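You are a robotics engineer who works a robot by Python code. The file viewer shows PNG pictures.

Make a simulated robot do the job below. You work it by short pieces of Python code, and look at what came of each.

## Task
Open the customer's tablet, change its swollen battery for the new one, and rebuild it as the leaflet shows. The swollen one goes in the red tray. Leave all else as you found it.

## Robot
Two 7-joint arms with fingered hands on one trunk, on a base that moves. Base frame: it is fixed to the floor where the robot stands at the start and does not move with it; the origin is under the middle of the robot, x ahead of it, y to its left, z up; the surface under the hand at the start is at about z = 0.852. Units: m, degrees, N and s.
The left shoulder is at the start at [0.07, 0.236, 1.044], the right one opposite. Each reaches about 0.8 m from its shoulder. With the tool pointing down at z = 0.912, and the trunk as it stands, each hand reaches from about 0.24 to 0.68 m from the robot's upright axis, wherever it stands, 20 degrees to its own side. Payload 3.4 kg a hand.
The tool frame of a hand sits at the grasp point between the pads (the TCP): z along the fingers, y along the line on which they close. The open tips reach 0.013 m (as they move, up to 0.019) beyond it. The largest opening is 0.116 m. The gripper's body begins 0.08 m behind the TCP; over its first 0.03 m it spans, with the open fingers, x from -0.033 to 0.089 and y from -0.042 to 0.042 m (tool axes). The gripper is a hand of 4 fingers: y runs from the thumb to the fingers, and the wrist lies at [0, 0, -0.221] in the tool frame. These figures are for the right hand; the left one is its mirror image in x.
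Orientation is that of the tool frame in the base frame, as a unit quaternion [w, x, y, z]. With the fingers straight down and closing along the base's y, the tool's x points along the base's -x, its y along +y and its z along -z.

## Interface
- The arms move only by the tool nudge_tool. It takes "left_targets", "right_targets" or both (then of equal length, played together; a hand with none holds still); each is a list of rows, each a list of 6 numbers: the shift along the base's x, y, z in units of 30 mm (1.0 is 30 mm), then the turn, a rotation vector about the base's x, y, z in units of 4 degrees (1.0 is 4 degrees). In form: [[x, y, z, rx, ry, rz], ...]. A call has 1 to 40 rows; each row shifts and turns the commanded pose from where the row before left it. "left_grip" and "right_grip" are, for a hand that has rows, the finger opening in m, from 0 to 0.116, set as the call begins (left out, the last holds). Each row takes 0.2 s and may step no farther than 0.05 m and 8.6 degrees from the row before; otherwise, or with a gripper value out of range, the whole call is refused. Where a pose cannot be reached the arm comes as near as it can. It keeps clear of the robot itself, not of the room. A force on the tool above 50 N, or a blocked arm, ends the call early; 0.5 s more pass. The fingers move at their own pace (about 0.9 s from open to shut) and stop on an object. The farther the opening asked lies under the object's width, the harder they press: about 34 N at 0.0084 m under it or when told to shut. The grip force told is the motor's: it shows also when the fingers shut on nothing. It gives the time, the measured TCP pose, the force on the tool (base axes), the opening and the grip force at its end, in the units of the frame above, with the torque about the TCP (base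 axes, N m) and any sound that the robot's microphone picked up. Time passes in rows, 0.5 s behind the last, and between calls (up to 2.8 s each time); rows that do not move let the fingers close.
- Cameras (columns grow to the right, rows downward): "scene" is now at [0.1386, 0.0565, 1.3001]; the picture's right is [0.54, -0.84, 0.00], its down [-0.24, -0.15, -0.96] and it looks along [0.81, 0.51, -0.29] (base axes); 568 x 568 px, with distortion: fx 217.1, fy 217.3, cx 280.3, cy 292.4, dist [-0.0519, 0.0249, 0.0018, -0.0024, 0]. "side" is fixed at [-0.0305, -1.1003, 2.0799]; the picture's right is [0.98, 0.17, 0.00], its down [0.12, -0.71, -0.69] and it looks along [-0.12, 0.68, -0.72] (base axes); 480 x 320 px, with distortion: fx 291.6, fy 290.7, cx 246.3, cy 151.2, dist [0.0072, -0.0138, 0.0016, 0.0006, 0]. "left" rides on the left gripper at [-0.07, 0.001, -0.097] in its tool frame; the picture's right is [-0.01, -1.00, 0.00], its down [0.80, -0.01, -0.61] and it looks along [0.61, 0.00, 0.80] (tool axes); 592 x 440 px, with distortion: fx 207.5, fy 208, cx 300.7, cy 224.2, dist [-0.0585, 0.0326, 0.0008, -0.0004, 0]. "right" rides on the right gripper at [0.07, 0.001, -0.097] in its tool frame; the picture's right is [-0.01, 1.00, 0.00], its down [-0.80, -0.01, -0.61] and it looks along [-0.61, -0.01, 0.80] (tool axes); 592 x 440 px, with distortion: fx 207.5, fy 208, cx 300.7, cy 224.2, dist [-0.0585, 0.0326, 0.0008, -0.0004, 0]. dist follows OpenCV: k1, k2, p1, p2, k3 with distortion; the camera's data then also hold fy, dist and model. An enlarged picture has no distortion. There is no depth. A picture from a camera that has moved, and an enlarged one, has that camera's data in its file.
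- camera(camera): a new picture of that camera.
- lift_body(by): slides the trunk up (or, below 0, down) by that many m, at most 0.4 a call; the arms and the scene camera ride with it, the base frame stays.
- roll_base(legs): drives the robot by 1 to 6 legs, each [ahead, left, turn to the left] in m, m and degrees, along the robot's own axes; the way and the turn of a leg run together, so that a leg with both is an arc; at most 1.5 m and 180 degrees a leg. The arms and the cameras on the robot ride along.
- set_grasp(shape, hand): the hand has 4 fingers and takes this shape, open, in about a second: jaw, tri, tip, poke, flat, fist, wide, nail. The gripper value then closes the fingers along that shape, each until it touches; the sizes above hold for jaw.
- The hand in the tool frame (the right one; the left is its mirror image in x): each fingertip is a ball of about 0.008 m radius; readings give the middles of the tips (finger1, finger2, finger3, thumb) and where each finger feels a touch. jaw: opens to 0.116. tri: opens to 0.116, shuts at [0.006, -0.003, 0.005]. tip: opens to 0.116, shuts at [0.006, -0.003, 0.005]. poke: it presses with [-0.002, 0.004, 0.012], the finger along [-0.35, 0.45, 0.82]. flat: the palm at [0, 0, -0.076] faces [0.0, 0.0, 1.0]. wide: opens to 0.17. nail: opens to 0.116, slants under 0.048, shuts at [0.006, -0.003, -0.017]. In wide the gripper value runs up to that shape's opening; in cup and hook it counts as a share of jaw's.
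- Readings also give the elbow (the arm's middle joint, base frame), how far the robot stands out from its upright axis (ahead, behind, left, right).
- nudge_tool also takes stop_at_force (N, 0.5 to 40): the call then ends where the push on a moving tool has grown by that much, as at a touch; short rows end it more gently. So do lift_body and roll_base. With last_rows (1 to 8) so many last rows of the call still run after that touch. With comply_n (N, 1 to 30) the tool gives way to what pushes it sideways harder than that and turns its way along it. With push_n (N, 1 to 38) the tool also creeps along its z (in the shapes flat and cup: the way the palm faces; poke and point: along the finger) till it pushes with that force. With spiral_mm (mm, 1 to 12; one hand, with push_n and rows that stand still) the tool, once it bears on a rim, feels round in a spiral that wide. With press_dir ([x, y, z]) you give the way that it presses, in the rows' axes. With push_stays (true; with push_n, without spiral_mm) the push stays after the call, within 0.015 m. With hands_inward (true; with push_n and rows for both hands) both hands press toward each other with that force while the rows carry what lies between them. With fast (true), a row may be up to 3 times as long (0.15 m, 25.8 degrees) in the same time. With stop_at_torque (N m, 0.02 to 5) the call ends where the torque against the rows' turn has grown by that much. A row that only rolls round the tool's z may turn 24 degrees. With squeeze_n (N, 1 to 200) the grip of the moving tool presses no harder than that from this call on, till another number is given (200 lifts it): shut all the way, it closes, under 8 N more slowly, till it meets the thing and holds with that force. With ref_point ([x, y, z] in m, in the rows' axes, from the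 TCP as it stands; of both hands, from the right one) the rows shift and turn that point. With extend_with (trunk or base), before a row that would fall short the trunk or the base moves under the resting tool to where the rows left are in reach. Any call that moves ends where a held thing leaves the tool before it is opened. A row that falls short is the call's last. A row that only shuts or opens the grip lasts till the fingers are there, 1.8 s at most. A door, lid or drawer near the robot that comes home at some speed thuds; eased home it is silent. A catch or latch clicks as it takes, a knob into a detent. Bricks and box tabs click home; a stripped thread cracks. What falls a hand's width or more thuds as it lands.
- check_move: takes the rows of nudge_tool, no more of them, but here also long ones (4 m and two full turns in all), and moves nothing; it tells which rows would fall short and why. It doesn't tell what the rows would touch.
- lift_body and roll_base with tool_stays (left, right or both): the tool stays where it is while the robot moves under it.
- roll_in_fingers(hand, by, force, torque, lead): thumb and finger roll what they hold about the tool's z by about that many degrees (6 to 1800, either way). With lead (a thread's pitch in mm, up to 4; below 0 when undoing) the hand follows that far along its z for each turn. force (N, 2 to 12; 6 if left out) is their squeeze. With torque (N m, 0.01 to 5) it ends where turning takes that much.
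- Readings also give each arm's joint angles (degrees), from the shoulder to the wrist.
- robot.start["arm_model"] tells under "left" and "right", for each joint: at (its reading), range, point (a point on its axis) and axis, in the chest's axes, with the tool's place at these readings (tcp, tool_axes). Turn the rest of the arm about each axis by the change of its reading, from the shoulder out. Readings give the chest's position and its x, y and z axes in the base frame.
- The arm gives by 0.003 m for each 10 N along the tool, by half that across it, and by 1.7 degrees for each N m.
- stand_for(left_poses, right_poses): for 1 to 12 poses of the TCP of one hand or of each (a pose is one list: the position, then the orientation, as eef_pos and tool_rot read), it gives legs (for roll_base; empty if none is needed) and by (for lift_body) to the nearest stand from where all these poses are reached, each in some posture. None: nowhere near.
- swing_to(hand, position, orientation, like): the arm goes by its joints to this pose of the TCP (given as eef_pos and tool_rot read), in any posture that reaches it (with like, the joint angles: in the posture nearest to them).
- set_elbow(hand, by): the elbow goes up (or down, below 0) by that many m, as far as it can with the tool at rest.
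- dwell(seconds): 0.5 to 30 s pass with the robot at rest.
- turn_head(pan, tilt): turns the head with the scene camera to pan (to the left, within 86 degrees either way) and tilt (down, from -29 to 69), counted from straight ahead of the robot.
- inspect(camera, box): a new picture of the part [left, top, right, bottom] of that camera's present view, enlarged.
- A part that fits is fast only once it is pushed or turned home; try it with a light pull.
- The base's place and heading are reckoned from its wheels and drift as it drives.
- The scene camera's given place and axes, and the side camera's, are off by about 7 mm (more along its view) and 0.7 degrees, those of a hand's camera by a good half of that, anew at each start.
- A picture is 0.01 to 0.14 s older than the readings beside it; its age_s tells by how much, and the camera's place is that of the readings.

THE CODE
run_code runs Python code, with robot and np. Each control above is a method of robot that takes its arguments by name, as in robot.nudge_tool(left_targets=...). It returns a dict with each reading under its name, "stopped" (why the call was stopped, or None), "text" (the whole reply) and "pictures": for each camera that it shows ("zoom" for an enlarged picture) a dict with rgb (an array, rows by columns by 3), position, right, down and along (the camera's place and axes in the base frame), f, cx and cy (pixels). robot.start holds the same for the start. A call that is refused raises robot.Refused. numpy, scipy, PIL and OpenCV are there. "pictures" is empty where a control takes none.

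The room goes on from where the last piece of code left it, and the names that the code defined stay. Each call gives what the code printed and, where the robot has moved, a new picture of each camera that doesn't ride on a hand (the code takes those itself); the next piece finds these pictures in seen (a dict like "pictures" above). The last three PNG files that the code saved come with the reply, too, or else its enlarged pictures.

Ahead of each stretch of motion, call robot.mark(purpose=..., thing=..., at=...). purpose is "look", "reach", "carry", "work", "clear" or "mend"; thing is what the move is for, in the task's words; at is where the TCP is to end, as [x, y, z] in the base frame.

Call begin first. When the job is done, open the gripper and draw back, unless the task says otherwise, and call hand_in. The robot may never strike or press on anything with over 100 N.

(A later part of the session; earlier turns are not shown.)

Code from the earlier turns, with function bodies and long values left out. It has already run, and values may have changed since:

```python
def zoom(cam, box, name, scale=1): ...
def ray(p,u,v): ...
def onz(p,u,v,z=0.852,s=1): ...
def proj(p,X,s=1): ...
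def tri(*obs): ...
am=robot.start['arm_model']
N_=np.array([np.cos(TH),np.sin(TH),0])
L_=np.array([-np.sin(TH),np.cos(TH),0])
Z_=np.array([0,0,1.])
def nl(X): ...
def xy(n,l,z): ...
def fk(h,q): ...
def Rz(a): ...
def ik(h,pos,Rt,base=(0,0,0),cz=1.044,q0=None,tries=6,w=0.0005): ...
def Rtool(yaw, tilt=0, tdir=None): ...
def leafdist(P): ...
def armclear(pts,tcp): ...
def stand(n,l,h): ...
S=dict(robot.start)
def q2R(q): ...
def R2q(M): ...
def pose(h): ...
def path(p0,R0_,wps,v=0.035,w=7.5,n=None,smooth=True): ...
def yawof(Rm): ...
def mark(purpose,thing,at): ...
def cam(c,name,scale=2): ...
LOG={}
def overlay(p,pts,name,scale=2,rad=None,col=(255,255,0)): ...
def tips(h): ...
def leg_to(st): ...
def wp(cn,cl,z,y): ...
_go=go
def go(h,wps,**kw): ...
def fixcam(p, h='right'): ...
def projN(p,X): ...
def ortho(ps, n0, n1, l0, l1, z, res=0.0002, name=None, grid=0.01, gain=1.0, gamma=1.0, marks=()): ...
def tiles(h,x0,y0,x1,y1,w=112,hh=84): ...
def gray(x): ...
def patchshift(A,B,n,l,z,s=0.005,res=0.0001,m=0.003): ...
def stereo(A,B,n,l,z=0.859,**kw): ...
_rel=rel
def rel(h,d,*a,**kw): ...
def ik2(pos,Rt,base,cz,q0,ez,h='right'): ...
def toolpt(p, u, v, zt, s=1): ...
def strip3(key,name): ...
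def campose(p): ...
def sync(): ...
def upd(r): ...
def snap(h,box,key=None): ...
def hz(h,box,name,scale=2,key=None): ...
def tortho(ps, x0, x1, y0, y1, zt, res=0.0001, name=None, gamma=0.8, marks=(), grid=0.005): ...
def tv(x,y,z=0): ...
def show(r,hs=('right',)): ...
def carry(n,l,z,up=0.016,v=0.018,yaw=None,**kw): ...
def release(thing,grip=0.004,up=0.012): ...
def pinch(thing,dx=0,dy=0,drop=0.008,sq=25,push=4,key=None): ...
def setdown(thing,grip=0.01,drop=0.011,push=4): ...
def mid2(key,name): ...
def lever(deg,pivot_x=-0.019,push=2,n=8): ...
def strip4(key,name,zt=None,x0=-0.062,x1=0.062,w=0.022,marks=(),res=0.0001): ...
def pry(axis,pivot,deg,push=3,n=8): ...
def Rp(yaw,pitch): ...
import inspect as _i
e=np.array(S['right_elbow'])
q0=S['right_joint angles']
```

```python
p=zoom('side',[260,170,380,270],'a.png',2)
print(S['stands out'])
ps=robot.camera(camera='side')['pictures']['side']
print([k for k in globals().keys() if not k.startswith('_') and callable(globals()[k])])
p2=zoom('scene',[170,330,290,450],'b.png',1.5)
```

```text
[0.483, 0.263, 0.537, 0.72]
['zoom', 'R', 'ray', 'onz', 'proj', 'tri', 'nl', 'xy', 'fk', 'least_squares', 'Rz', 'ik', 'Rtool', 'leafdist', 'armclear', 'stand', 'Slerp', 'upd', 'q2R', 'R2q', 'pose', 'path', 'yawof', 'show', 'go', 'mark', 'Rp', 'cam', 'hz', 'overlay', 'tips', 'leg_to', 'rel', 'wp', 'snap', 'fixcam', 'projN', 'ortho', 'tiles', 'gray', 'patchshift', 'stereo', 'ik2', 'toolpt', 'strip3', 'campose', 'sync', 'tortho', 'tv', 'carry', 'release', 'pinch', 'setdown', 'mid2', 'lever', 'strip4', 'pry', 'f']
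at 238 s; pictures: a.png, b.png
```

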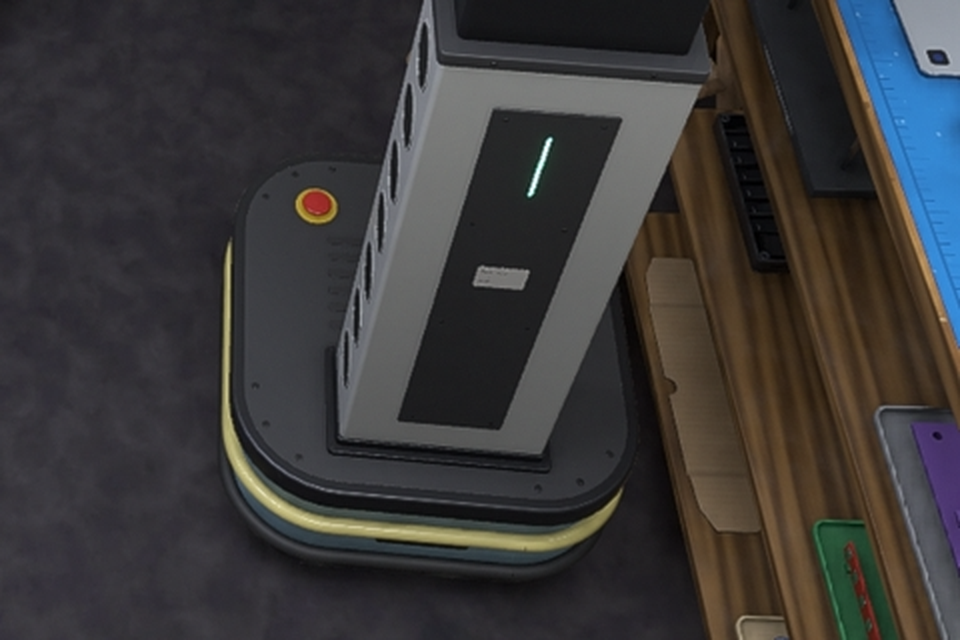

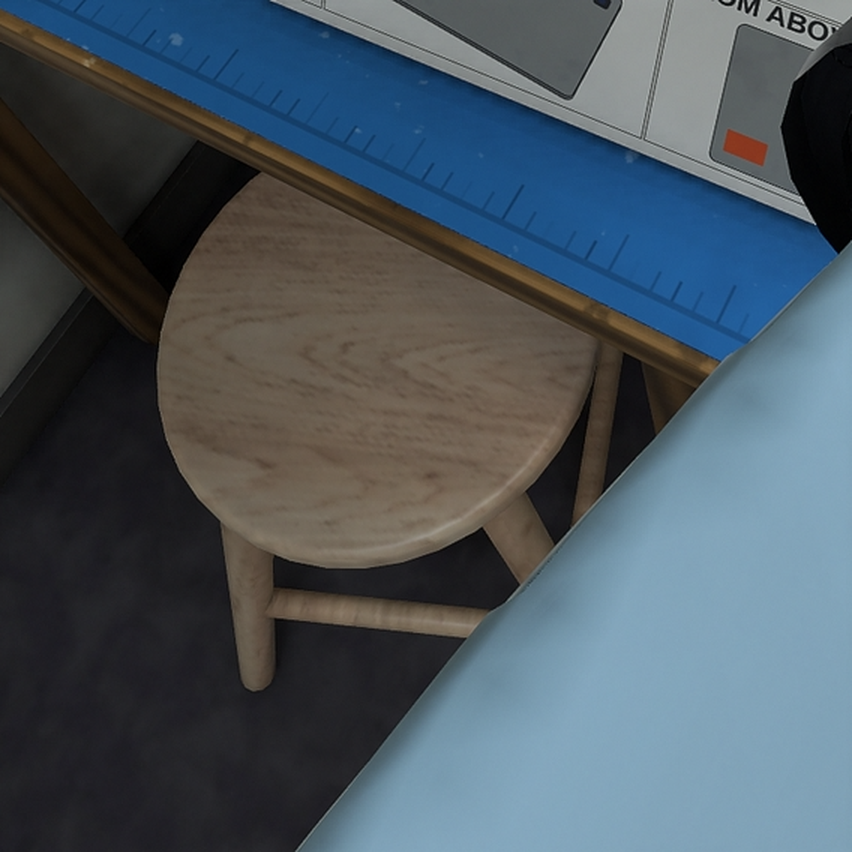

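```python
for nm,z,pts in [('top',0.26,[(232,400),(232,250),(240,205),(262,175),(300,158),(380,160),(240,450),(280,492),(350,512),(520,520),(580,512),(620,480),(637,430),(630,330)]),('skirt',0.03,[(220,470),(240,520),(280,555),(340,570),(520,582),(570,572),(605,540)])]:
    for zz in ([0.2,0.26,0.3] if nm=='top' else [0.03,0.06]):
        out=[]
        for u,v in pts:
            X=onz(p,u,v,zz,2);bx,by,bh=S['robot x, y, heading'];d=Rz(bh).T@(X-[bx,by,0]);out.append(tuple(d[:2].round(3)))
        print(nm,zz,[(float(a),float(b)) for a,b in out])
```

```text
top 0.2 [(-0.083, 0.209), (0.112, 0.209), (0.176, 0.199), (0.221, 0.172), (0.25, 0.125), (0.255, 0.027), (-0.141, 0.201), (-0.186, 0.159), (-0.203, 0.086), (-0.198, -0.092), (-0.184, -0.157), (-0.144, -0.204), (-0.084, -0.231), (0.04, -0.242)]
top 0.26 [(-0.116, 0.215), (0.072, 0.214), (0.134, 0.204), (0.179, 0.178), (0.207, 0.133), (0.211, 0.038), (-0.173, 0.207), (-0.216, 0.166), (-0.232, 0.095), (-0.227, -0.077), (-0.214, -0.14), (-0.175, -0.186), (-0.117, -0.212), (0.003, -0.223)]
top 0.3 [(-0.138, 0.218), (0.046, 0.217), (0.107, 0.208), (0.15, 0.183), (0.177, 0.138), (0.182, 0.046), (-0.193, 0.21), (-0.236, 0.17), (-0.252, 0.101), (-0.247, -0.068), (-0.234, -0.128), (-0.196, -0.173), (-0.139, -0.199), (-0.021, -0.209)]
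skirt 0.03 [(-0.08, 0.209), (-0.14, 0.186), (-0.178, 0.141), (-0.19, 0.074), (-0.188, -0.126), (-0.172, -0.184), (-0.131, -0.228)]
skirt 0.06 [(-0.095, 0.211), (-0.154, 0.189), (-0.192, 0.145), (-0.204, 0.079), (-0.202, -0.119), (-0.186, -0.176), (-0.146, -0.22)]
at 238 s; pictures: none, as the robot has not moved
```

```python
st=(0.247,0.025,92)
for tg,yw in[((0.929,0.3655,0.85),89.6),((0.818,0.3655,0.85),89.6),((0.809,0.376,0.85),179.6),((0.94,-0.06,0.845),89.6),((0.89,-0.06,0.845),89.6),((0.825,-0.08,0.845),179.6),((0.92,-0.3,0.88),89.6)]:
    for ez in (0.1,-0.03):
        er,q,pts=ik2(xy(*tg),Rtool(yw),stand(*st),1.276,q0,ez)
        print(tg,round(er,4),q.round(0),'clr %.3f'%armclear(pts,xy(*tg)),nl(pts[3]).round(3))
print(leg_to(stand(*st)))
```

```text
(0.929, 0.3655, 0.85) 0.0005 [  84.   73. -145.   43.  -38.   52.   45.] clr 0.108 [0.735 0.203 1.242]
(0.929, 0.3655, 0.85) 0.0002 [  79.   75. -135.   43.  -45.   53.   46.] clr 0.106 [0.737 0.197 1.238]
(0.818, 0.3655, 0.85) 0.0003 [-52. 114. -13.  82. -45.  32.  68.] clr 0.085 [0.732 0.209 1.318]
(0.818, 0.3655, 0.85) 0.0 [ 106.   90. -145.   82.  -84.   52.   82.] clr 0.086 [0.755 0.132 1.257]
(0.809, 0.376, 0.85) 0.0001 [ 105.   88. -145.   82.  -83.   51.   -6.] clr 0.081 [0.754 0.143 1.26 ]
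(0.809, 0.376, 0.85) 0.0 [  7.  88. -43.  82. -87.  54.  -6.] clr 0.079 [0.754 0.134 1.249]
(0.94, -0.06, 0.845) 0.0007 [  16.   91. -145.   60.   57.   48.  -45.] clr 0.132 [0.757 0.091 1.258]
(0.94, -0.06, 0.845) 0.0 [-48.  91. -83.  60.  59.  49. -45.] clr 0.130 [0.757 0.094 1.255]
(0.89, -0.06, 0.845) 0.0004 [  34.  106. -145.   78.   39.   32.  -46.] clr 0.154 [0.752 0.058 1.311]
(0.89, -0.06, 0.845) 0.0002 [-40.  97. -90.  78.  69.  44. -59.] clr 0.130 [0.757 0.113 1.279]
(0.825, -0.08, 0.845) 0.0002 [  31.  110. -145.   93. -125.  -26.   23.] clr 0.150 [0.747 0.048 1.332]
(0.825, -0.08, 0.845) 0.0 [-64. 100. -72.  93. -93. -46.  11.] clr 0.110 [0.756 0.131 1.276]
(0.92, -0.3, 0.88) 0.2672 [ -60.   47. -145.   11.  125.   71.  -47.] clr 0.174 [ 0.676 -0.077  1.195]
(0.92, -0.3, 0.88) 0.2672 [ -60.   47. -145.   11.  125.   71.  -47.] clr 0.174 [ 0.676 -0.077  1.195]
[0.016675907142633034, -0.007030483830982726, 6.0]
at 238 s; pictures: none, as the robot has not moved
```

```python
YB=89.6
tg=xy(0.9300,0.3655,0.858)
mark('reach','far adhesive strip',tg)
go('right',[(xy(0.9296,0.329,0.861),Rtool(YB))],v=0.01,grip=0.0145)
r=upd(robot.roll_base(legs=[leg_to(stand(*st))],tool_stays='right'));show(r);print(S['robot x, y, heading'])
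assert not r['stopped']
go('right',[(tg,Rtool(YB))],v=0.015,hold=1)
strip4('s11','a.png');cam('right','b.png',2)
```

```text
right nl [0.9294 0.3284 0.8605] yaw 89.8 z [-0.002 -0.009 -1.   ] F [-0.1 -0.5  0. ] T [0.02, -0.01, -0.02] w 0.0137 gf 0.1 q [53, 74, -84, 46, -75, 62, 53] elb 0.10
  t 239.3 
right nl [0.9306 0.3302 0.8617] yaw 89.6 z [ 0.004 -0.004 -1.   ] F [0.4 0.2 0. ] T [-0.02, -0.05, -0.03] w 0.0144 gf 0.0 q [51, 78, -84, 49, -73, 60, 54] elb 0.11
  t 242.1 stopped in leg 1: the robot was blocked (the scanner: something stands in the base's way); the commanded pose is now the measured one
[0.2382, 0.0514, 97.2]
Traceback (most recent call last):
  File "code91", line 7, in <module>
    assert not r['stopped']
           ^^^^^^^^^^^^^^^^
AssertionError
at 242 s; pictures: scene, side
```

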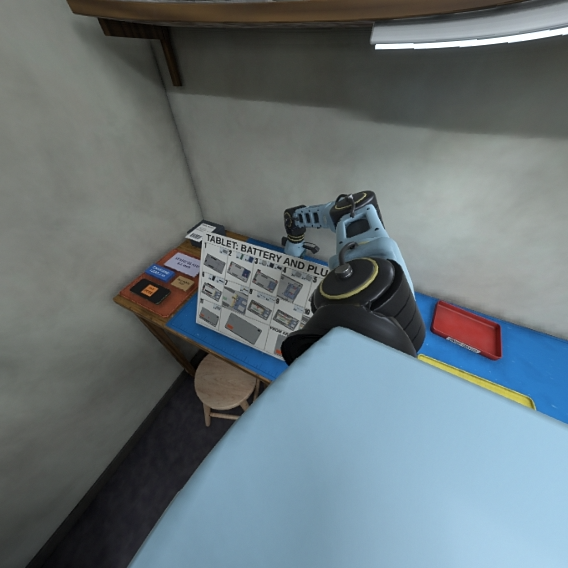

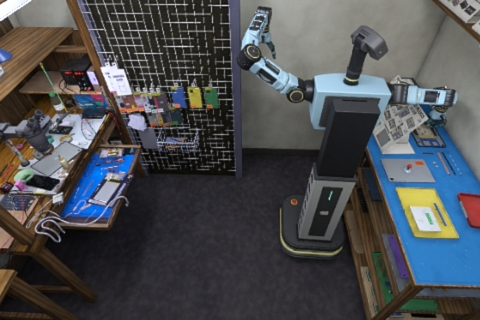

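```python
b=tuple(S['robot x, y, heading']);print(nl(np.array([b[0],b[1],0])),b[2]-9.5);q0=S['right_joint angles']
print(nl(np.array(S['right_elbow'])))
er,q,pts=ik2(*pose('right'),b,S['chest position'][2],q0,S['right_elbow'][2]-S['chest position'][2]);print(er,q.round(0),nl(pts[3]),armclear(pts,pose('right')[0]),S['chest position'])
for cz in (1.22,1.25,1.276,1.30):
  for tg,yw in[((0.929,0.3655,0.85),89.6),((0.818,0.3655,0.85),89.6)]:
    for ez in (0.0,-0.05):
        er,q,pts=ik2(xy(*tg),Rtool(yw),b,cz,q0,ez)
        print(cz,tg,round(er,4),q.round(0),'clr %.3f'%armclear(pts,xy(*tg)),nl(pts[3]).round(3))
r=robot.check_move(right_targets=path(*pose('right'),[(xy(0.929,0.3655,0.85),Rtool(YB))],0.035,7.5,None,True));print(r['text'])
```

```text
[0.2434 0.0114 0.    ] 87.7
[0.7468 0.1282 1.225 ]
4.113361361181771e-14 [ 56.  77. -91.  47. -71.  60.  54.] [0.7465 0.1331 1.225 ] 0.10480622783497805 [0.2383, 0.0549, 1.2755]
1.22 (0.929, 0.3655, 0.85) 0.0002 [  89.   73. -129.   45.  -60.   62.   53.] clr 0.082 [0.742 0.161 1.199]
1.22 (0.929, 0.3655, 0.85) 0.0 [ 56.  75. -76.  45. -82.  70.  56.] clr 0.055 [0.744 0.145 1.17 ]
1.22 (0.818, 0.3655, 0.85) 0.0 [ 116.   85. -145.   83.  -84.   61.   83.] clr 0.079 [0.757 0.104 1.215]
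1.22 (0.818, 0.3655, 0.85) 0.0002 [ -1.  82. -17.  83. -96.  71.  83.] clr 0.060 [0.754 0.085 1.173]
1.25 (0.929, 0.3655, 0.85) 0.0008 [  84.   67. -138.   39.  -45.   58.   48.] clr 0.089 [0.732 0.183 1.215]
1.25 (0.929, 0.3655, 0.85) 0.0 [  69.   70. -106.   39.  -65.   63.   51.] clr 0.080 [0.736 0.168 1.199]
1.25 (0.818, 0.3655, 0.85) 0.0005 [ 107.   81. -144.   79.  -79.   54.   82.] clr 0.083 [0.753 0.123 1.245]
1.25 (0.818, 0.3655, 0.85) 0.0 [ 18.  82. -42.  79. -94.  65.  83.] clr 0.073 [0.753 0.097 1.2  ]
1.276 (0.929, 0.3655, 0.85) 0.0005 [  74.   62. -135.   30.  -37.   57.   43.] clr 0.084 [0.72  0.196 1.215]
1.276 (0.929, 0.3655, 0.85) 0.0004 [  69.   63. -121.   30.  -48.   59.   45.] clr 0.081 [0.722 0.19  1.21 ]
1.276 (0.818, 0.3655, 0.85) 0.0 [ 101.   76. -145.   76.  -73.   48.   80.] clr 0.085 [0.749 0.143 1.268]
1.276 (0.818, 0.3655, 0.85) 0.0 [ 39.  80. -69.  76. -90.  59.  82.] clr 0.079 [0.751 0.111 1.226]
1.3 (0.929, 0.3655, 0.85) 0.0118 [ 54.  55. -90.  12. -64.  64.  40.] clr 0.058 [0.696 0.208 1.193]
1.3 (0.929, 0.3655, 0.85) 0.0117 [ 54.  54. -88.  12. -65.  64.  40.] clr 0.057 [0.695 0.209 1.192]
1.3 (0.818, 0.3655, 0.85) 0.0 [  94.   72. -145.   72.  -67.   43.   77.] clr 0.085 [0.743 0.16  1.284]
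1.3 (0.818, 0.3655, 0.85) 0.0 [ 55.  78. -92.  72. -85.  53.  81.] clr 0.082 [0.748 0.129 1.25 ]
every row is in reach
right fingertips at the last pose, as now bent (base frame): [[0.843, 0.492, 0.866], [0.837, 0.529, 0.867], [0.867, 0.534, 0.866], [0.873, 0.497, 0.866]]
at 242 s; pictures: scene, side
```

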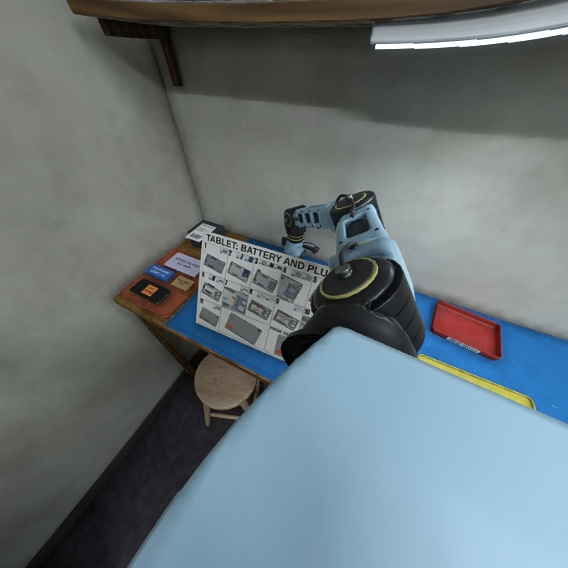

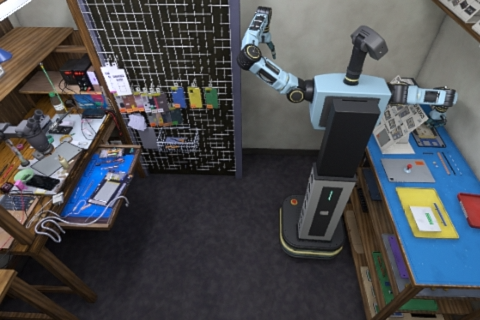

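```python
tg=xy(0.9300,0.3655,0.858)
mark('reach','far adhesive strip',tg)
go('right',[(tg,Rtool(YB))],v=0.012,hold=1)
strip4('s11','a.png');cam('right','b.png',2)
p=zoom('side',[365,65,465,155],'c.png',1.5)
```

```text
right nl [0.9302 0.3656 0.8574] yaw 89.7 z [-0.002  0.001 -1.   ] F [-1.1  0.1 -0.4] T [0.01, 0.01, -0.01] w 0.0144 gf 0.1 q [54, 68, -82, 35, -75, 64, 50] elb 0.09
  t 243.4
at 243 s; pictures: scene, side, a.png, b.png, c.png
```

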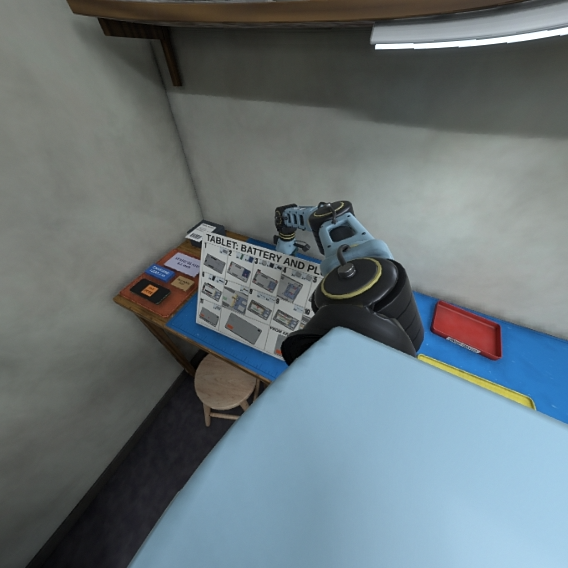

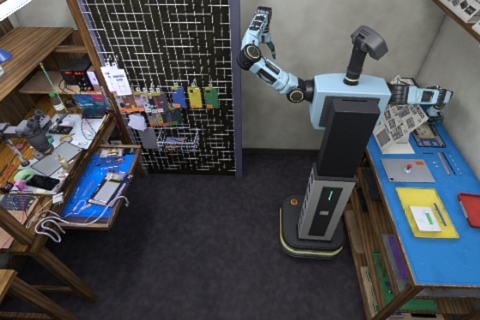

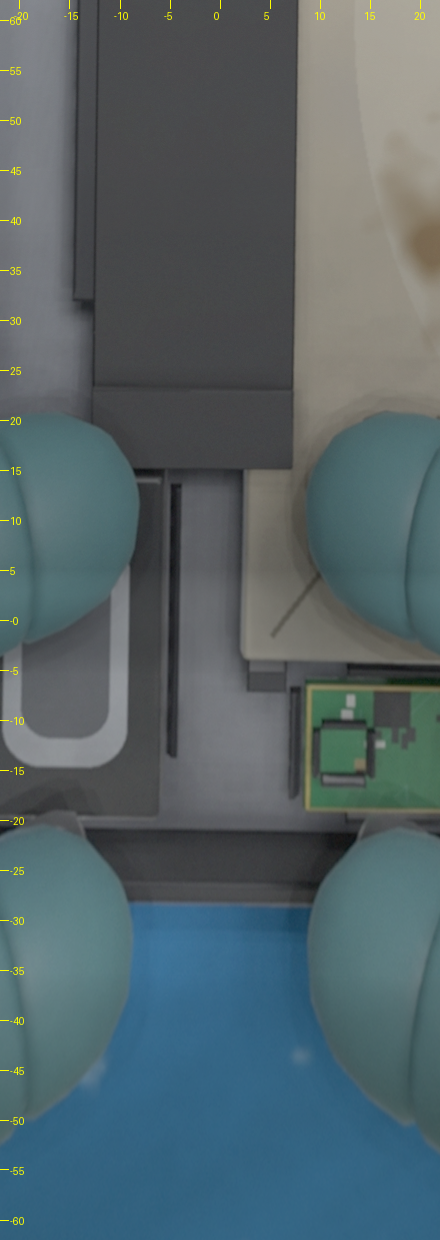

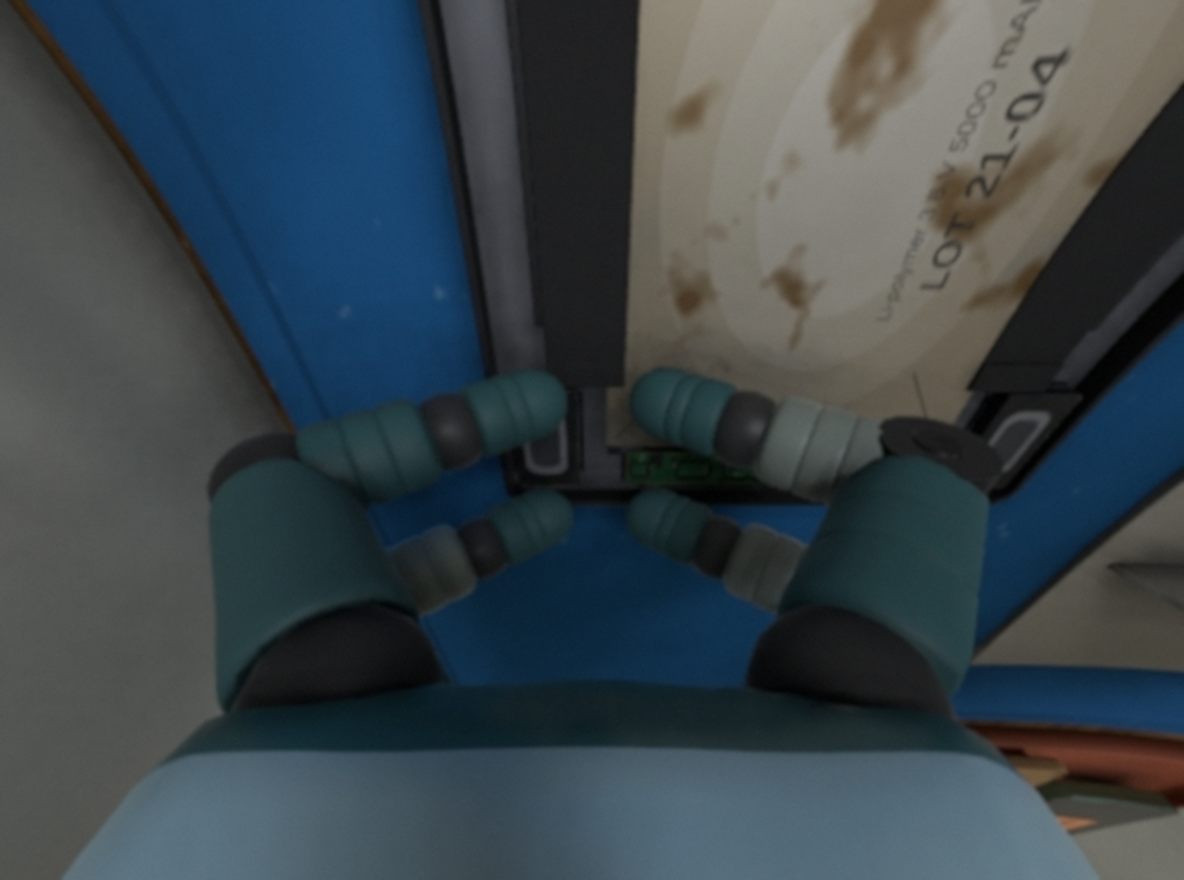

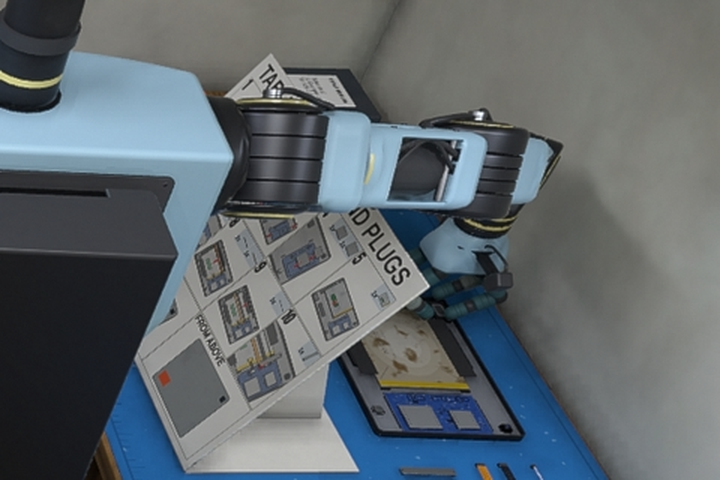

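```python
mark('reach','far adhesive strip',pose('right')[0]+tv(0.001,-0.0031,-0.008))
rel('right',tv(0.001,-0.0031,-0.003),2)
pinch('strip',drop=0.008,sq=7,push=3)
strip4('s12','a.png',zt=-0.009);mid2('s12m','b.png')
```

```text
right nl [0.9337 0.3633 0.8523] yaw 89.6 z [-0.004  0.001 -1.   ] F [ 1.3 -0.1 -0.3] T [0.02, 0.02, -0.02] w 0.0144 gf 0.1 q [53, 66, -82, 32, -74, 64, 48] elb 0.08
  t 244.1 
right nl [0.9334 0.3641 0.8501] yaw 89.7 z [-0.002  0.002 -1.   ] F [0.5 0.3 2.4] T [0.01, -0.01, 0.01] w 0.0139 gf 0.1 q [53, 65, -82, 30, -74, 64, 48] elb 0.08
  t 245.5 right_touch: [-, -, [-0.0165, -0.012, -0.0093], -] | stopped in row 5 (right hand): the force on the tool changed by as much as was asked
right nl [0.9324 0.3647 0.8508] yaw 89.6 z [-0.001  0.003 -1.   ] F [1.  0.  1.7] T [0.08, -0.02, -0.02] w 0.014 gf 0.1 q [53, 66, -82, 31, -74, 64, 48] elb 0.08
  t 246.3 right_mean force: [0.86, 0.12, 2.51] | right_touch: [-, -, [-0.0175, -0.0129, -0.0076], -]
right nl [0.9324 0.3637 0.8504] yaw 89.6 z [-0.003  0.001 -1.   ] F [ 1.1 -0.9  1.6] T [-0.03, 0.02, -0.01] w 0.0064 gf 7.0 q [53, 66, -82, 31, -74, 64, 48] elb 0.08
  t 247.8 right_mean force: [1.44, 0.41, 2.32] | right_touch: [[0.0188, 0.0092, -0.0095], -, -, [0.0145, -0.0097, -0.0093]]
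[[0.0193, 0.0132, -0.0168], [-0.019, 0.0064, -0.0185], [-0.0189, -0.0054, -0.0192], [0.0186, -0.013, -0.0183]]
at 248 s; pictures: scene, side, a.png, b.png
```

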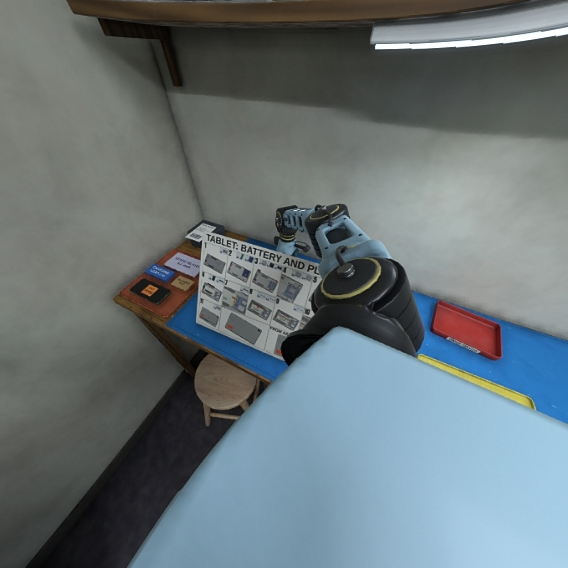

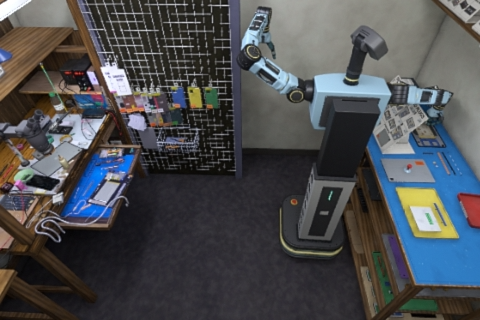

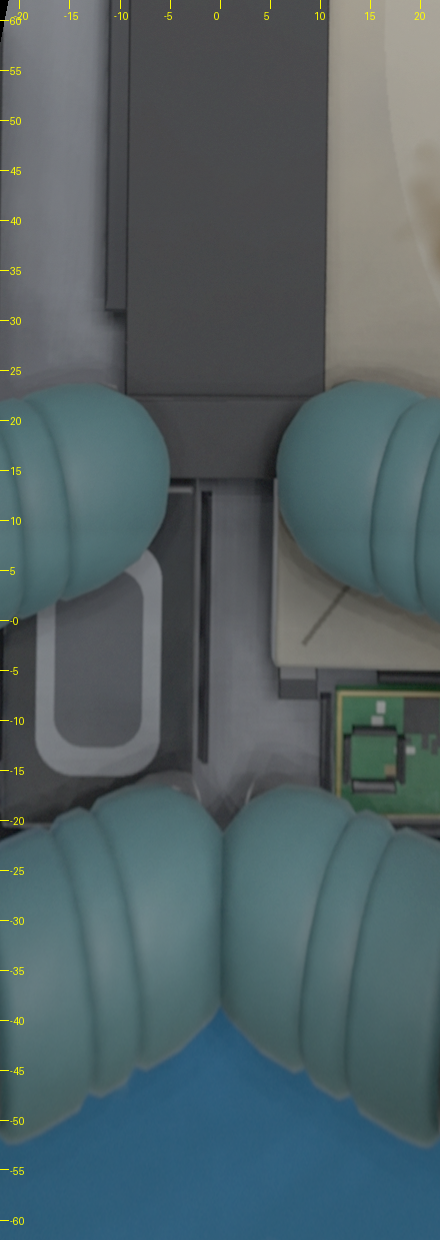

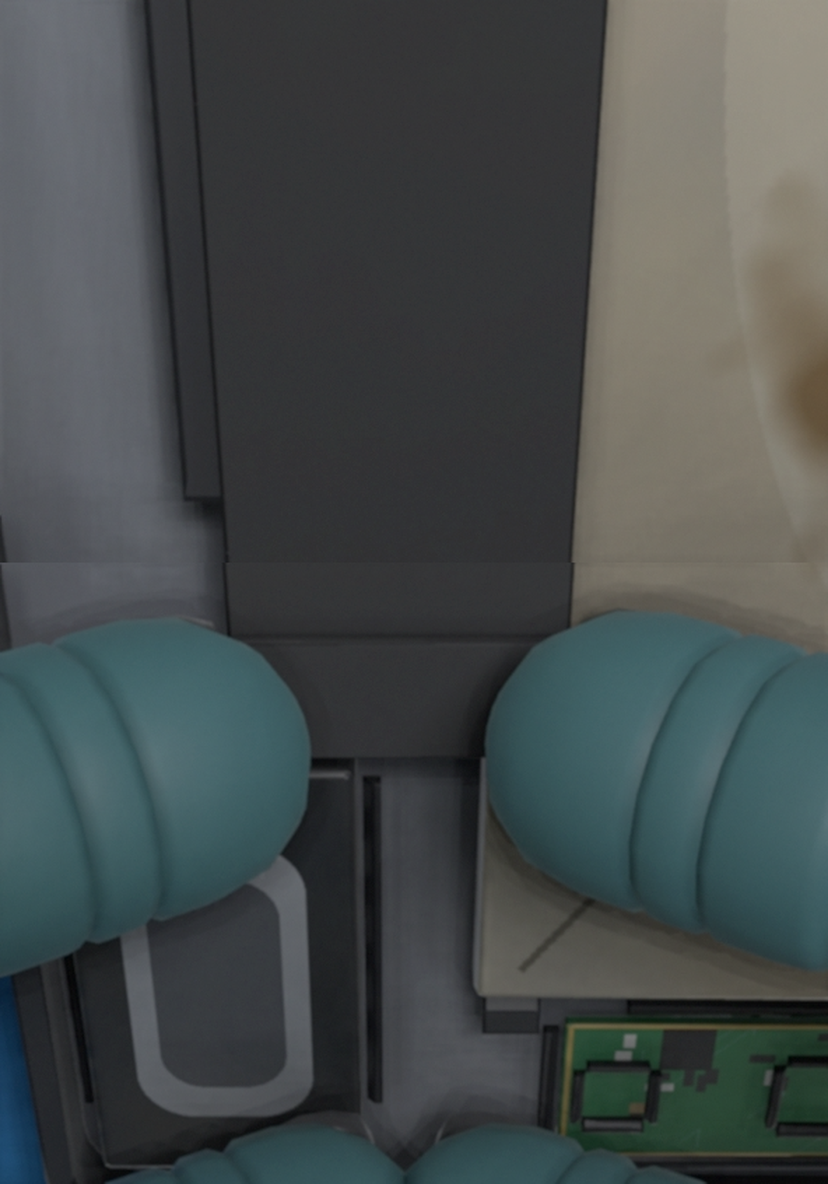

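```python
def lever(deg,pivot_x=-0.019,push=2,n=8,pre=0,**k2):
    Rm=pose('right')[1];ax=np.cross(Rm[:,0],Z_);ax/=np.linalg.norm(ax)
    rows=[[0]*6]*pre+[[0,0,0]+[float(a) for a in ax*deg/n/4]]*n+[[0]*6]
    kw=dict(push_n=push,press_dir=[0,0,-1]) if push else {}
    r=upd(robot.nudge_tool(right_targets=rows,ref_point=[float(a) for a in Rm@np.array([pivot_x,0,-0.009])],**kw,**k2));show(r);print(S['right_fingertips']);return r
mark('work','far adhesive strip',pose('right')[0]+0.002*Z_)
lever(5,push=2,pre=1,squeeze_n=14)
strip4('s13','a.png',zt=-0.009);cam('right','b.png',2)
p=zoom('side',[365,65,465,155],'c.png',1.5)
```

```text
right nl [0.9322 0.3637 0.8515] yaw 89.7 z [ 0.    -0.028 -1.   ] F [0.6 0.3 0.9] T [0.0, -0.01, 0.0] w 0.0 gf 12.9 q [54, 63, -82, 27, -75, 66, 47] elb 0.08
  t 249.3 stopped in row 5 (right hand): the held thing left the tool; the commanded pose is now the measured one
[[0.0184, 0.0063, -0.0169], [-0.0191, 0.0067, -0.017], [-0.0191, -0.0062, -0.0171], [0.019, -0.0071, -0.0165]]
at 249 s; pictures: scene, side, a.png, b.png, c.png
```

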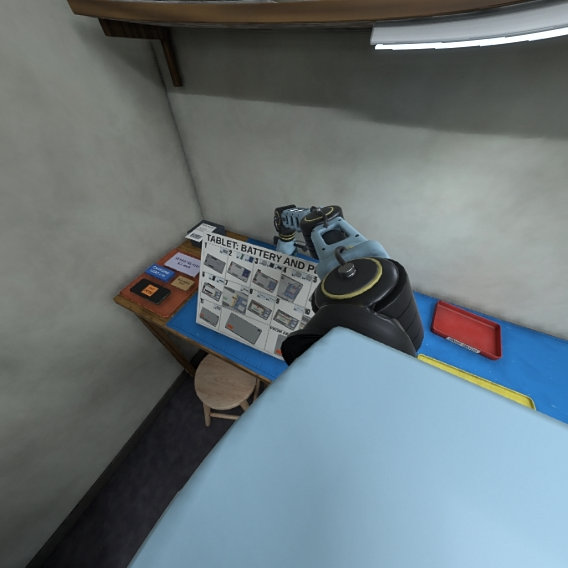

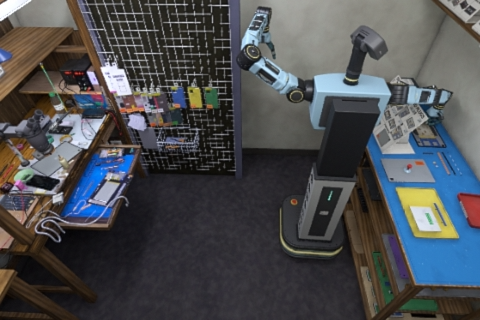

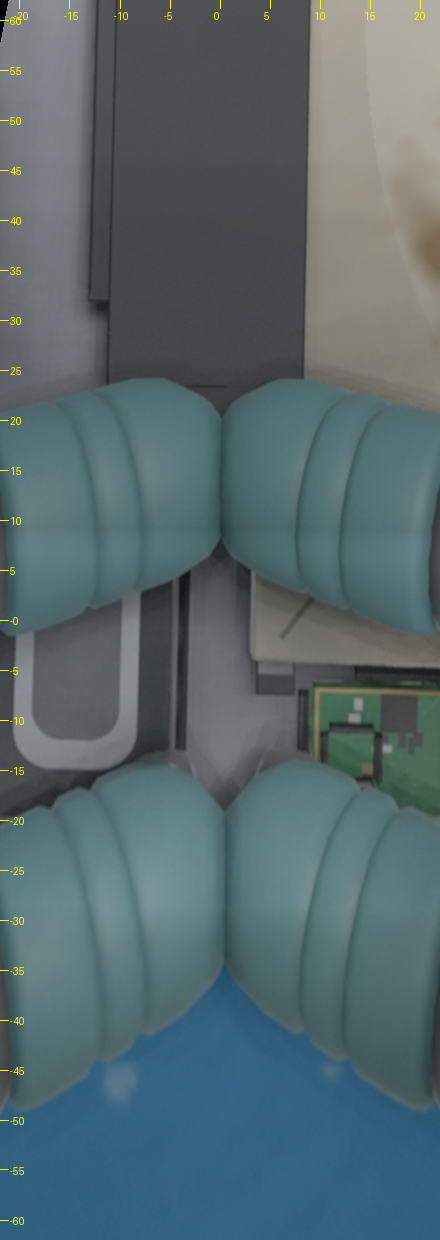

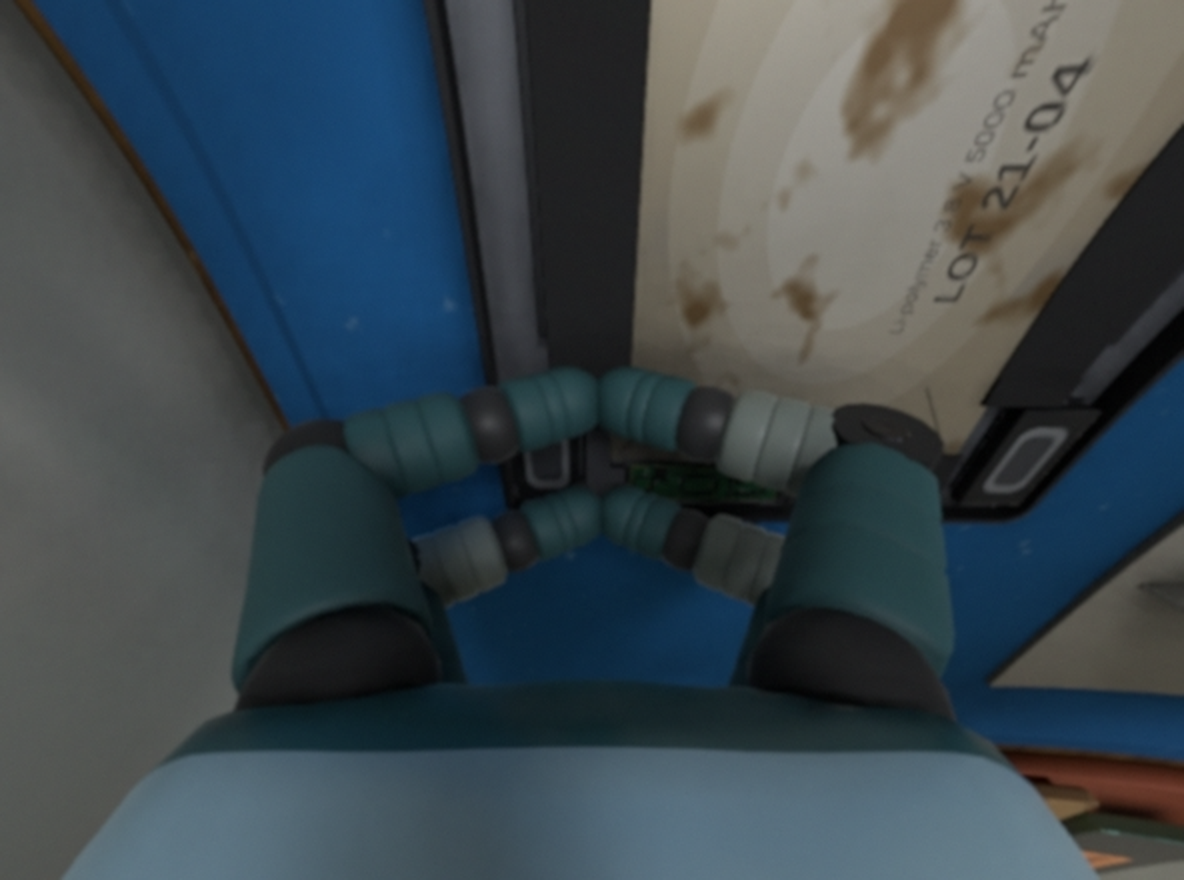

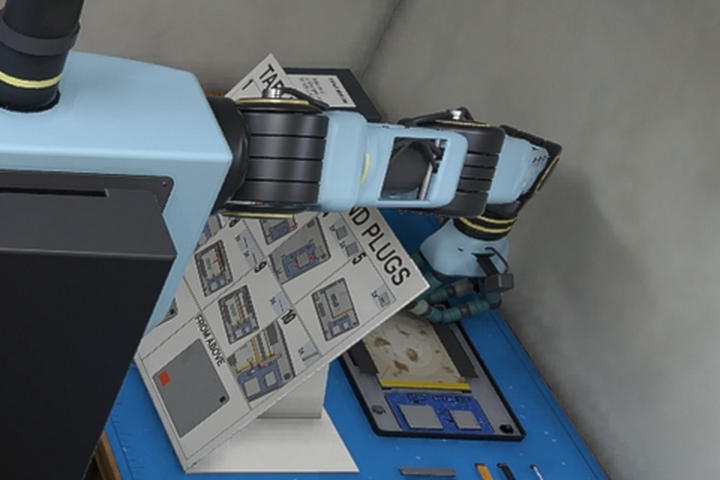

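```python
tg=xy(0.9330,0.3635,0.8555)
mark('mend','far adhesive strip',tg)
go('right',[(tg,Rp(YB,-3.0))],v=0.003,w=2,grip=0.0145,hold=1)
print(S['right_fingertips'])
strip4('s14','a.png')
for k in ['s6','s7','s8','s9']:
    ps=LOG[k];P,Rm=(ps[0] if isinstance(ps,list) else ps)['pose'];print(k,nl(P).round(4),nl(Rm[:,2]).round(3))
```

```text
right nl [0.9341 0.3628 0.8539] yaw 89.5 z [ 0.005  0.053 -0.999] F [-0.2  0.1  0.4] T [0.0, -0.02, 0.01] w 0.0148 gf 0.0 q [51, 70, -81, 38, -72, 60, 50] elb 0.09
  t 250.5 
[[0.019, 0.0145, -0.0184], [-0.0194, 0.0158, -0.0181], [-0.0194, -0.0158, -0.0166], [0.0189, -0.0148, -0.0175]]
s6 [0.9297 0.3262 0.8513] [ 0.005 -0.036 -0.999]
s7 [0.9289 0.3273 0.855 ] [ 0.003 -0.042 -0.999]
s8 [0.9289 0.3273 0.855 ] [ 0.003 -0.042 -0.999]
s9 [0.9292 0.3268 0.851 ] [ 0.091 -0.043 -0.995]
at 250 s; pictures: scene, side, a.png
```

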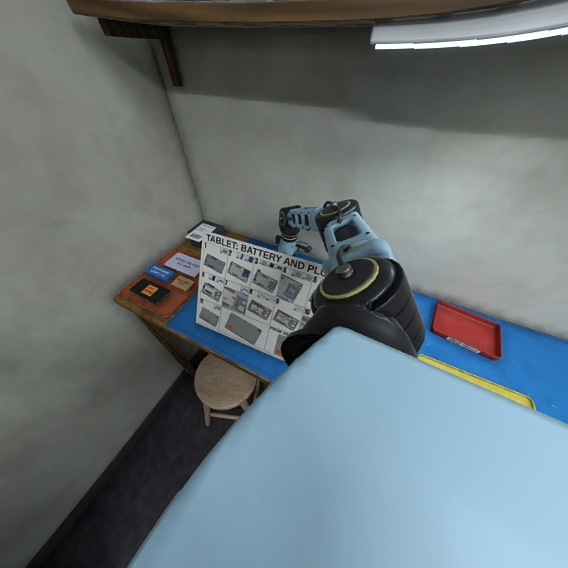

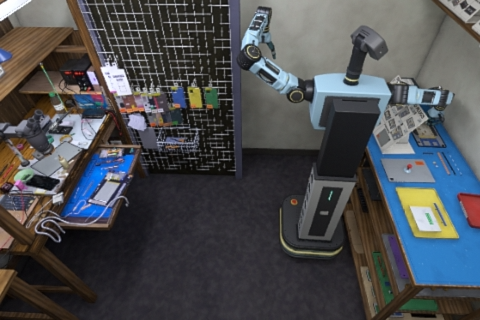

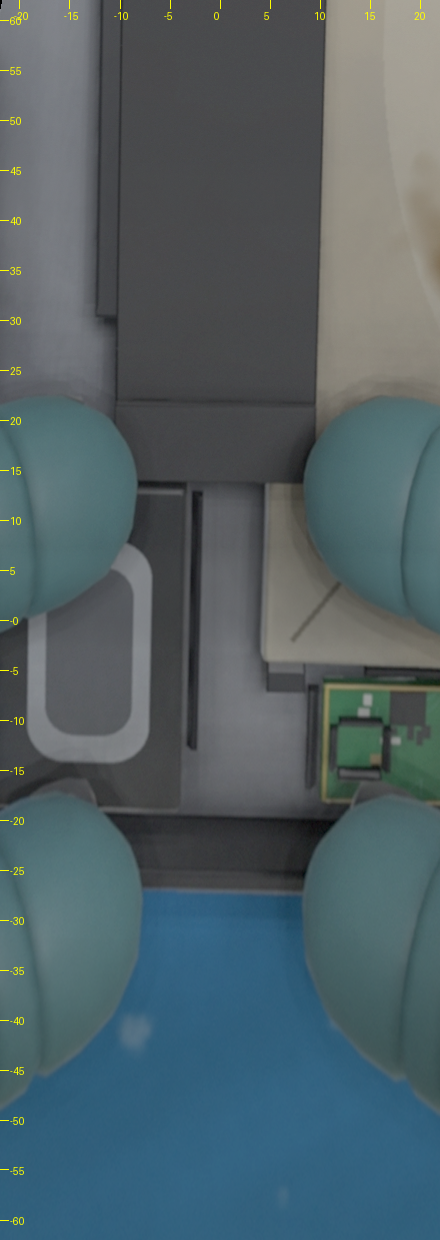

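```python
pinch('strip',dx=-0.0004,dy=-0.0008,drop=0.007,sq=7,push=3)
strip4('s15','a.png',zt=-0.009);mid2('s15m','b.png')
```

```text
right nl [0.9339 0.3636 0.8519] yaw 89.6 z [ 0.003  0.053 -0.999] F [0.8 0.1 1.4] T [-0.04, 0.02, 0.0] w 0.0147 gf 0.0 q [51, 70, -81, 37, -72, 60, 49] elb 0.09
  t 252.1 right_touch: [[0.0229, 0.0128, -0.0092], -, -, -] | stopped in row 5 (right hand): the force on the tool changed by as much as was asked
right nl [0.9334 0.3635 0.8521] yaw 89.6 z [ 0.002  0.052 -0.999] F [-0.3  0.8  2.8] T [-0.06, 0.0, -0.06] w 0.0145 gf 0.1 q [51, 69, -81, 37, -72, 60, 49] elb 0.09
  t 252.9 right_mean force: [-0.04, 0.0, 2.35] | right_touch: [[0.0229, 0.0122, -0.0094], -, -, -]
right nl [0.9338 0.3634 0.8519] yaw 89.5 z [ 0.003  0.052 -0.999] F [0.5 0.2 1.7] T [0.0, 0.02, -0.01] w 0.0055 gf 6.7 q [51, 70, -81, 37, -72, 60, 49] elb 0.09
  t 254.2 right_mean force: [0.18, -0.14, 2.34] | right_touch: [[0.0226, 0.0105, -0.0089], -, -, [0.0165, -0.0098, -0.0094]]
[[0.0187, 0.0134, -0.0183], [-0.0189, 0.0054, -0.0194], [-0.0191, -0.0066, -0.0187], [0.0195, -0.0122, -0.0176]]
at 254 s; pictures: scene, side, a.png, b.png
```

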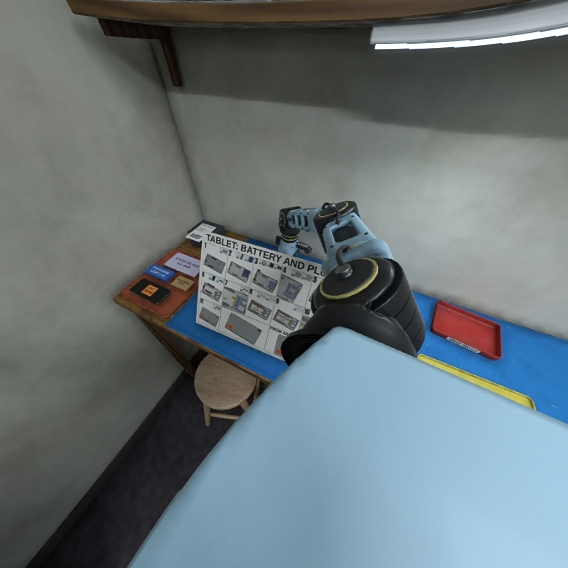

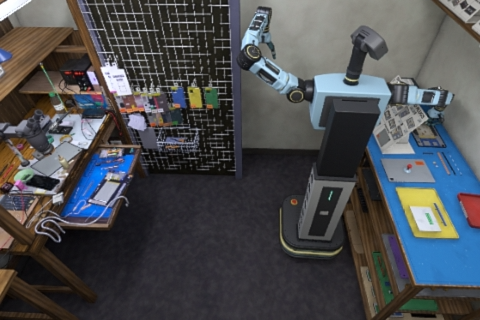

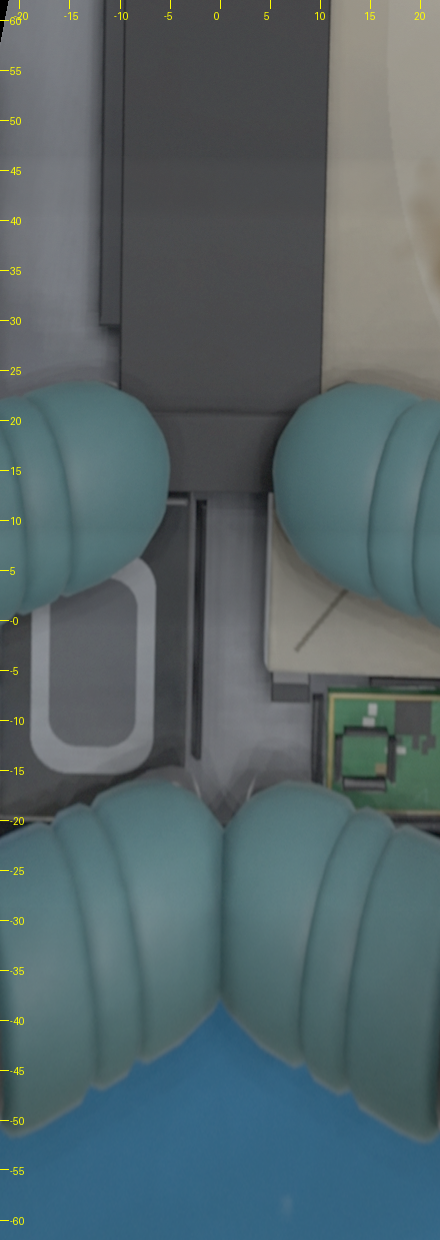

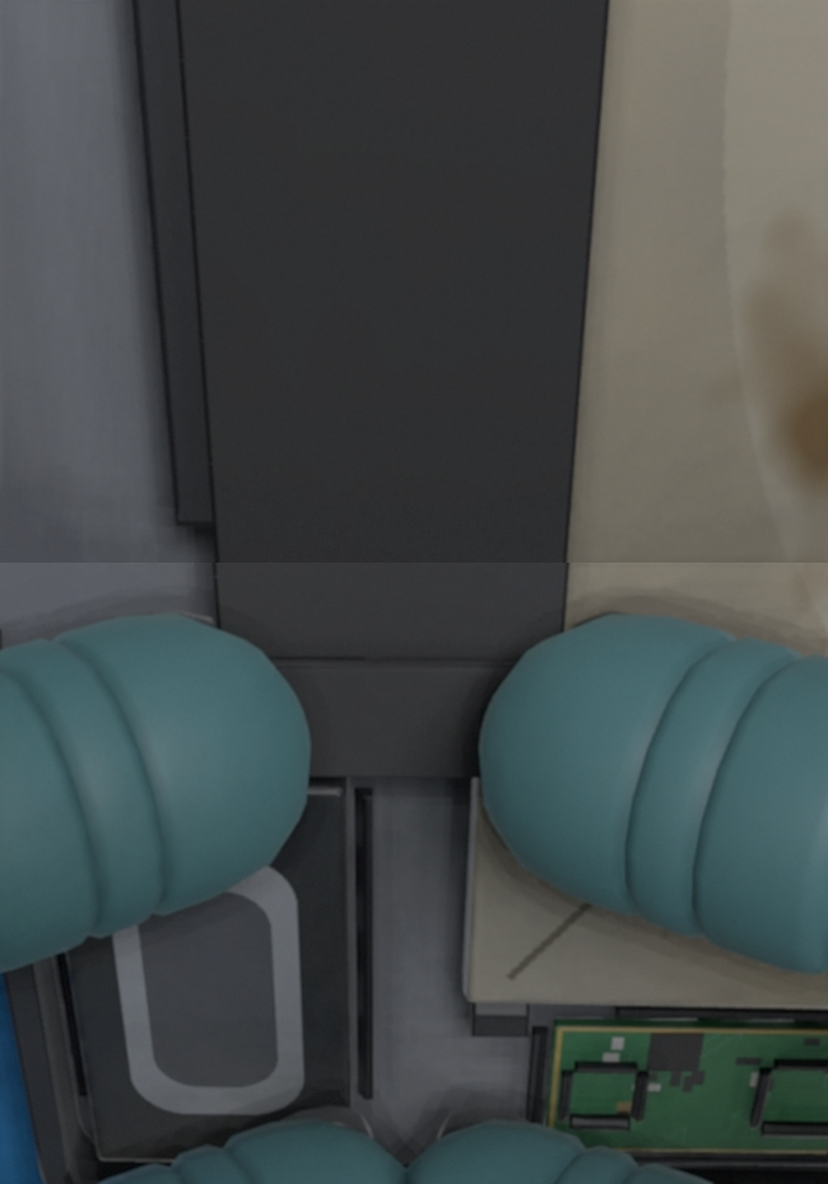

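```python
mark('work','far adhesive strip',pose('right')[0]+0.002*Z_)
r=upd(robot.nudge_tool(right_targets=[[0]*6]*4,right_grip=0.0,squeeze_n=14,push_n=3));show(r);print(S['right_fingertips'])
mid2('s16m','a.png')
if not r['stopped']:
    lever(7,push=2,n=10)
    strip4('s16','b.png',zt=-0.009);cam('right','c.png',2)
```

```text
right nl [0.9335 0.3632 0.8518] yaw 89.6 z [ 0.005  0.052 -0.999] F [ 1.4 -1.5  2.2] T [-0.08, -0.01, -0.05] w 0.0054 gf 13.5 q [51, 69, -81, 37, -72, 60, 49] elb 0.09
  t 255.2 right_mean force: [0.5, -0.59, 2.29] | right_touch: [[0.0218, 0.008, -0.0096], -, -, [0.016, -0.0111, -0.0099]]
[[0.0197, 0.0121, -0.0182], [-0.019, 0.0053, -0.0193], [-0.0186, -0.0051, -0.0183], [0.0191, -0.0122, -0.0182]]
right nl [0.9343 0.3618 0.8486] yaw 89.3 z [ 0.001 -0.06  -0.998] F [-2.4  0.1  1.7] T [0.13, 0.09, 0.0] w 0.0049 gf 14.7 q [55, 58, -82, 17, -76, 68, 44] elb 0.07
  t 257.6 right_touch: [[0.0146, 0.0091, -0.0092], -, -, [0.0171, -0.0095, -0.0106]]
[[0.0197, 0.0121, -0.0182], [-0.019, 0.0053, -0.0193], [-0.0192, -0.005, -0.0192], [0.0186, -0.0108, -0.0186]]
at 258 s; pictures: scene, side, a.png, b.png, c.png
```

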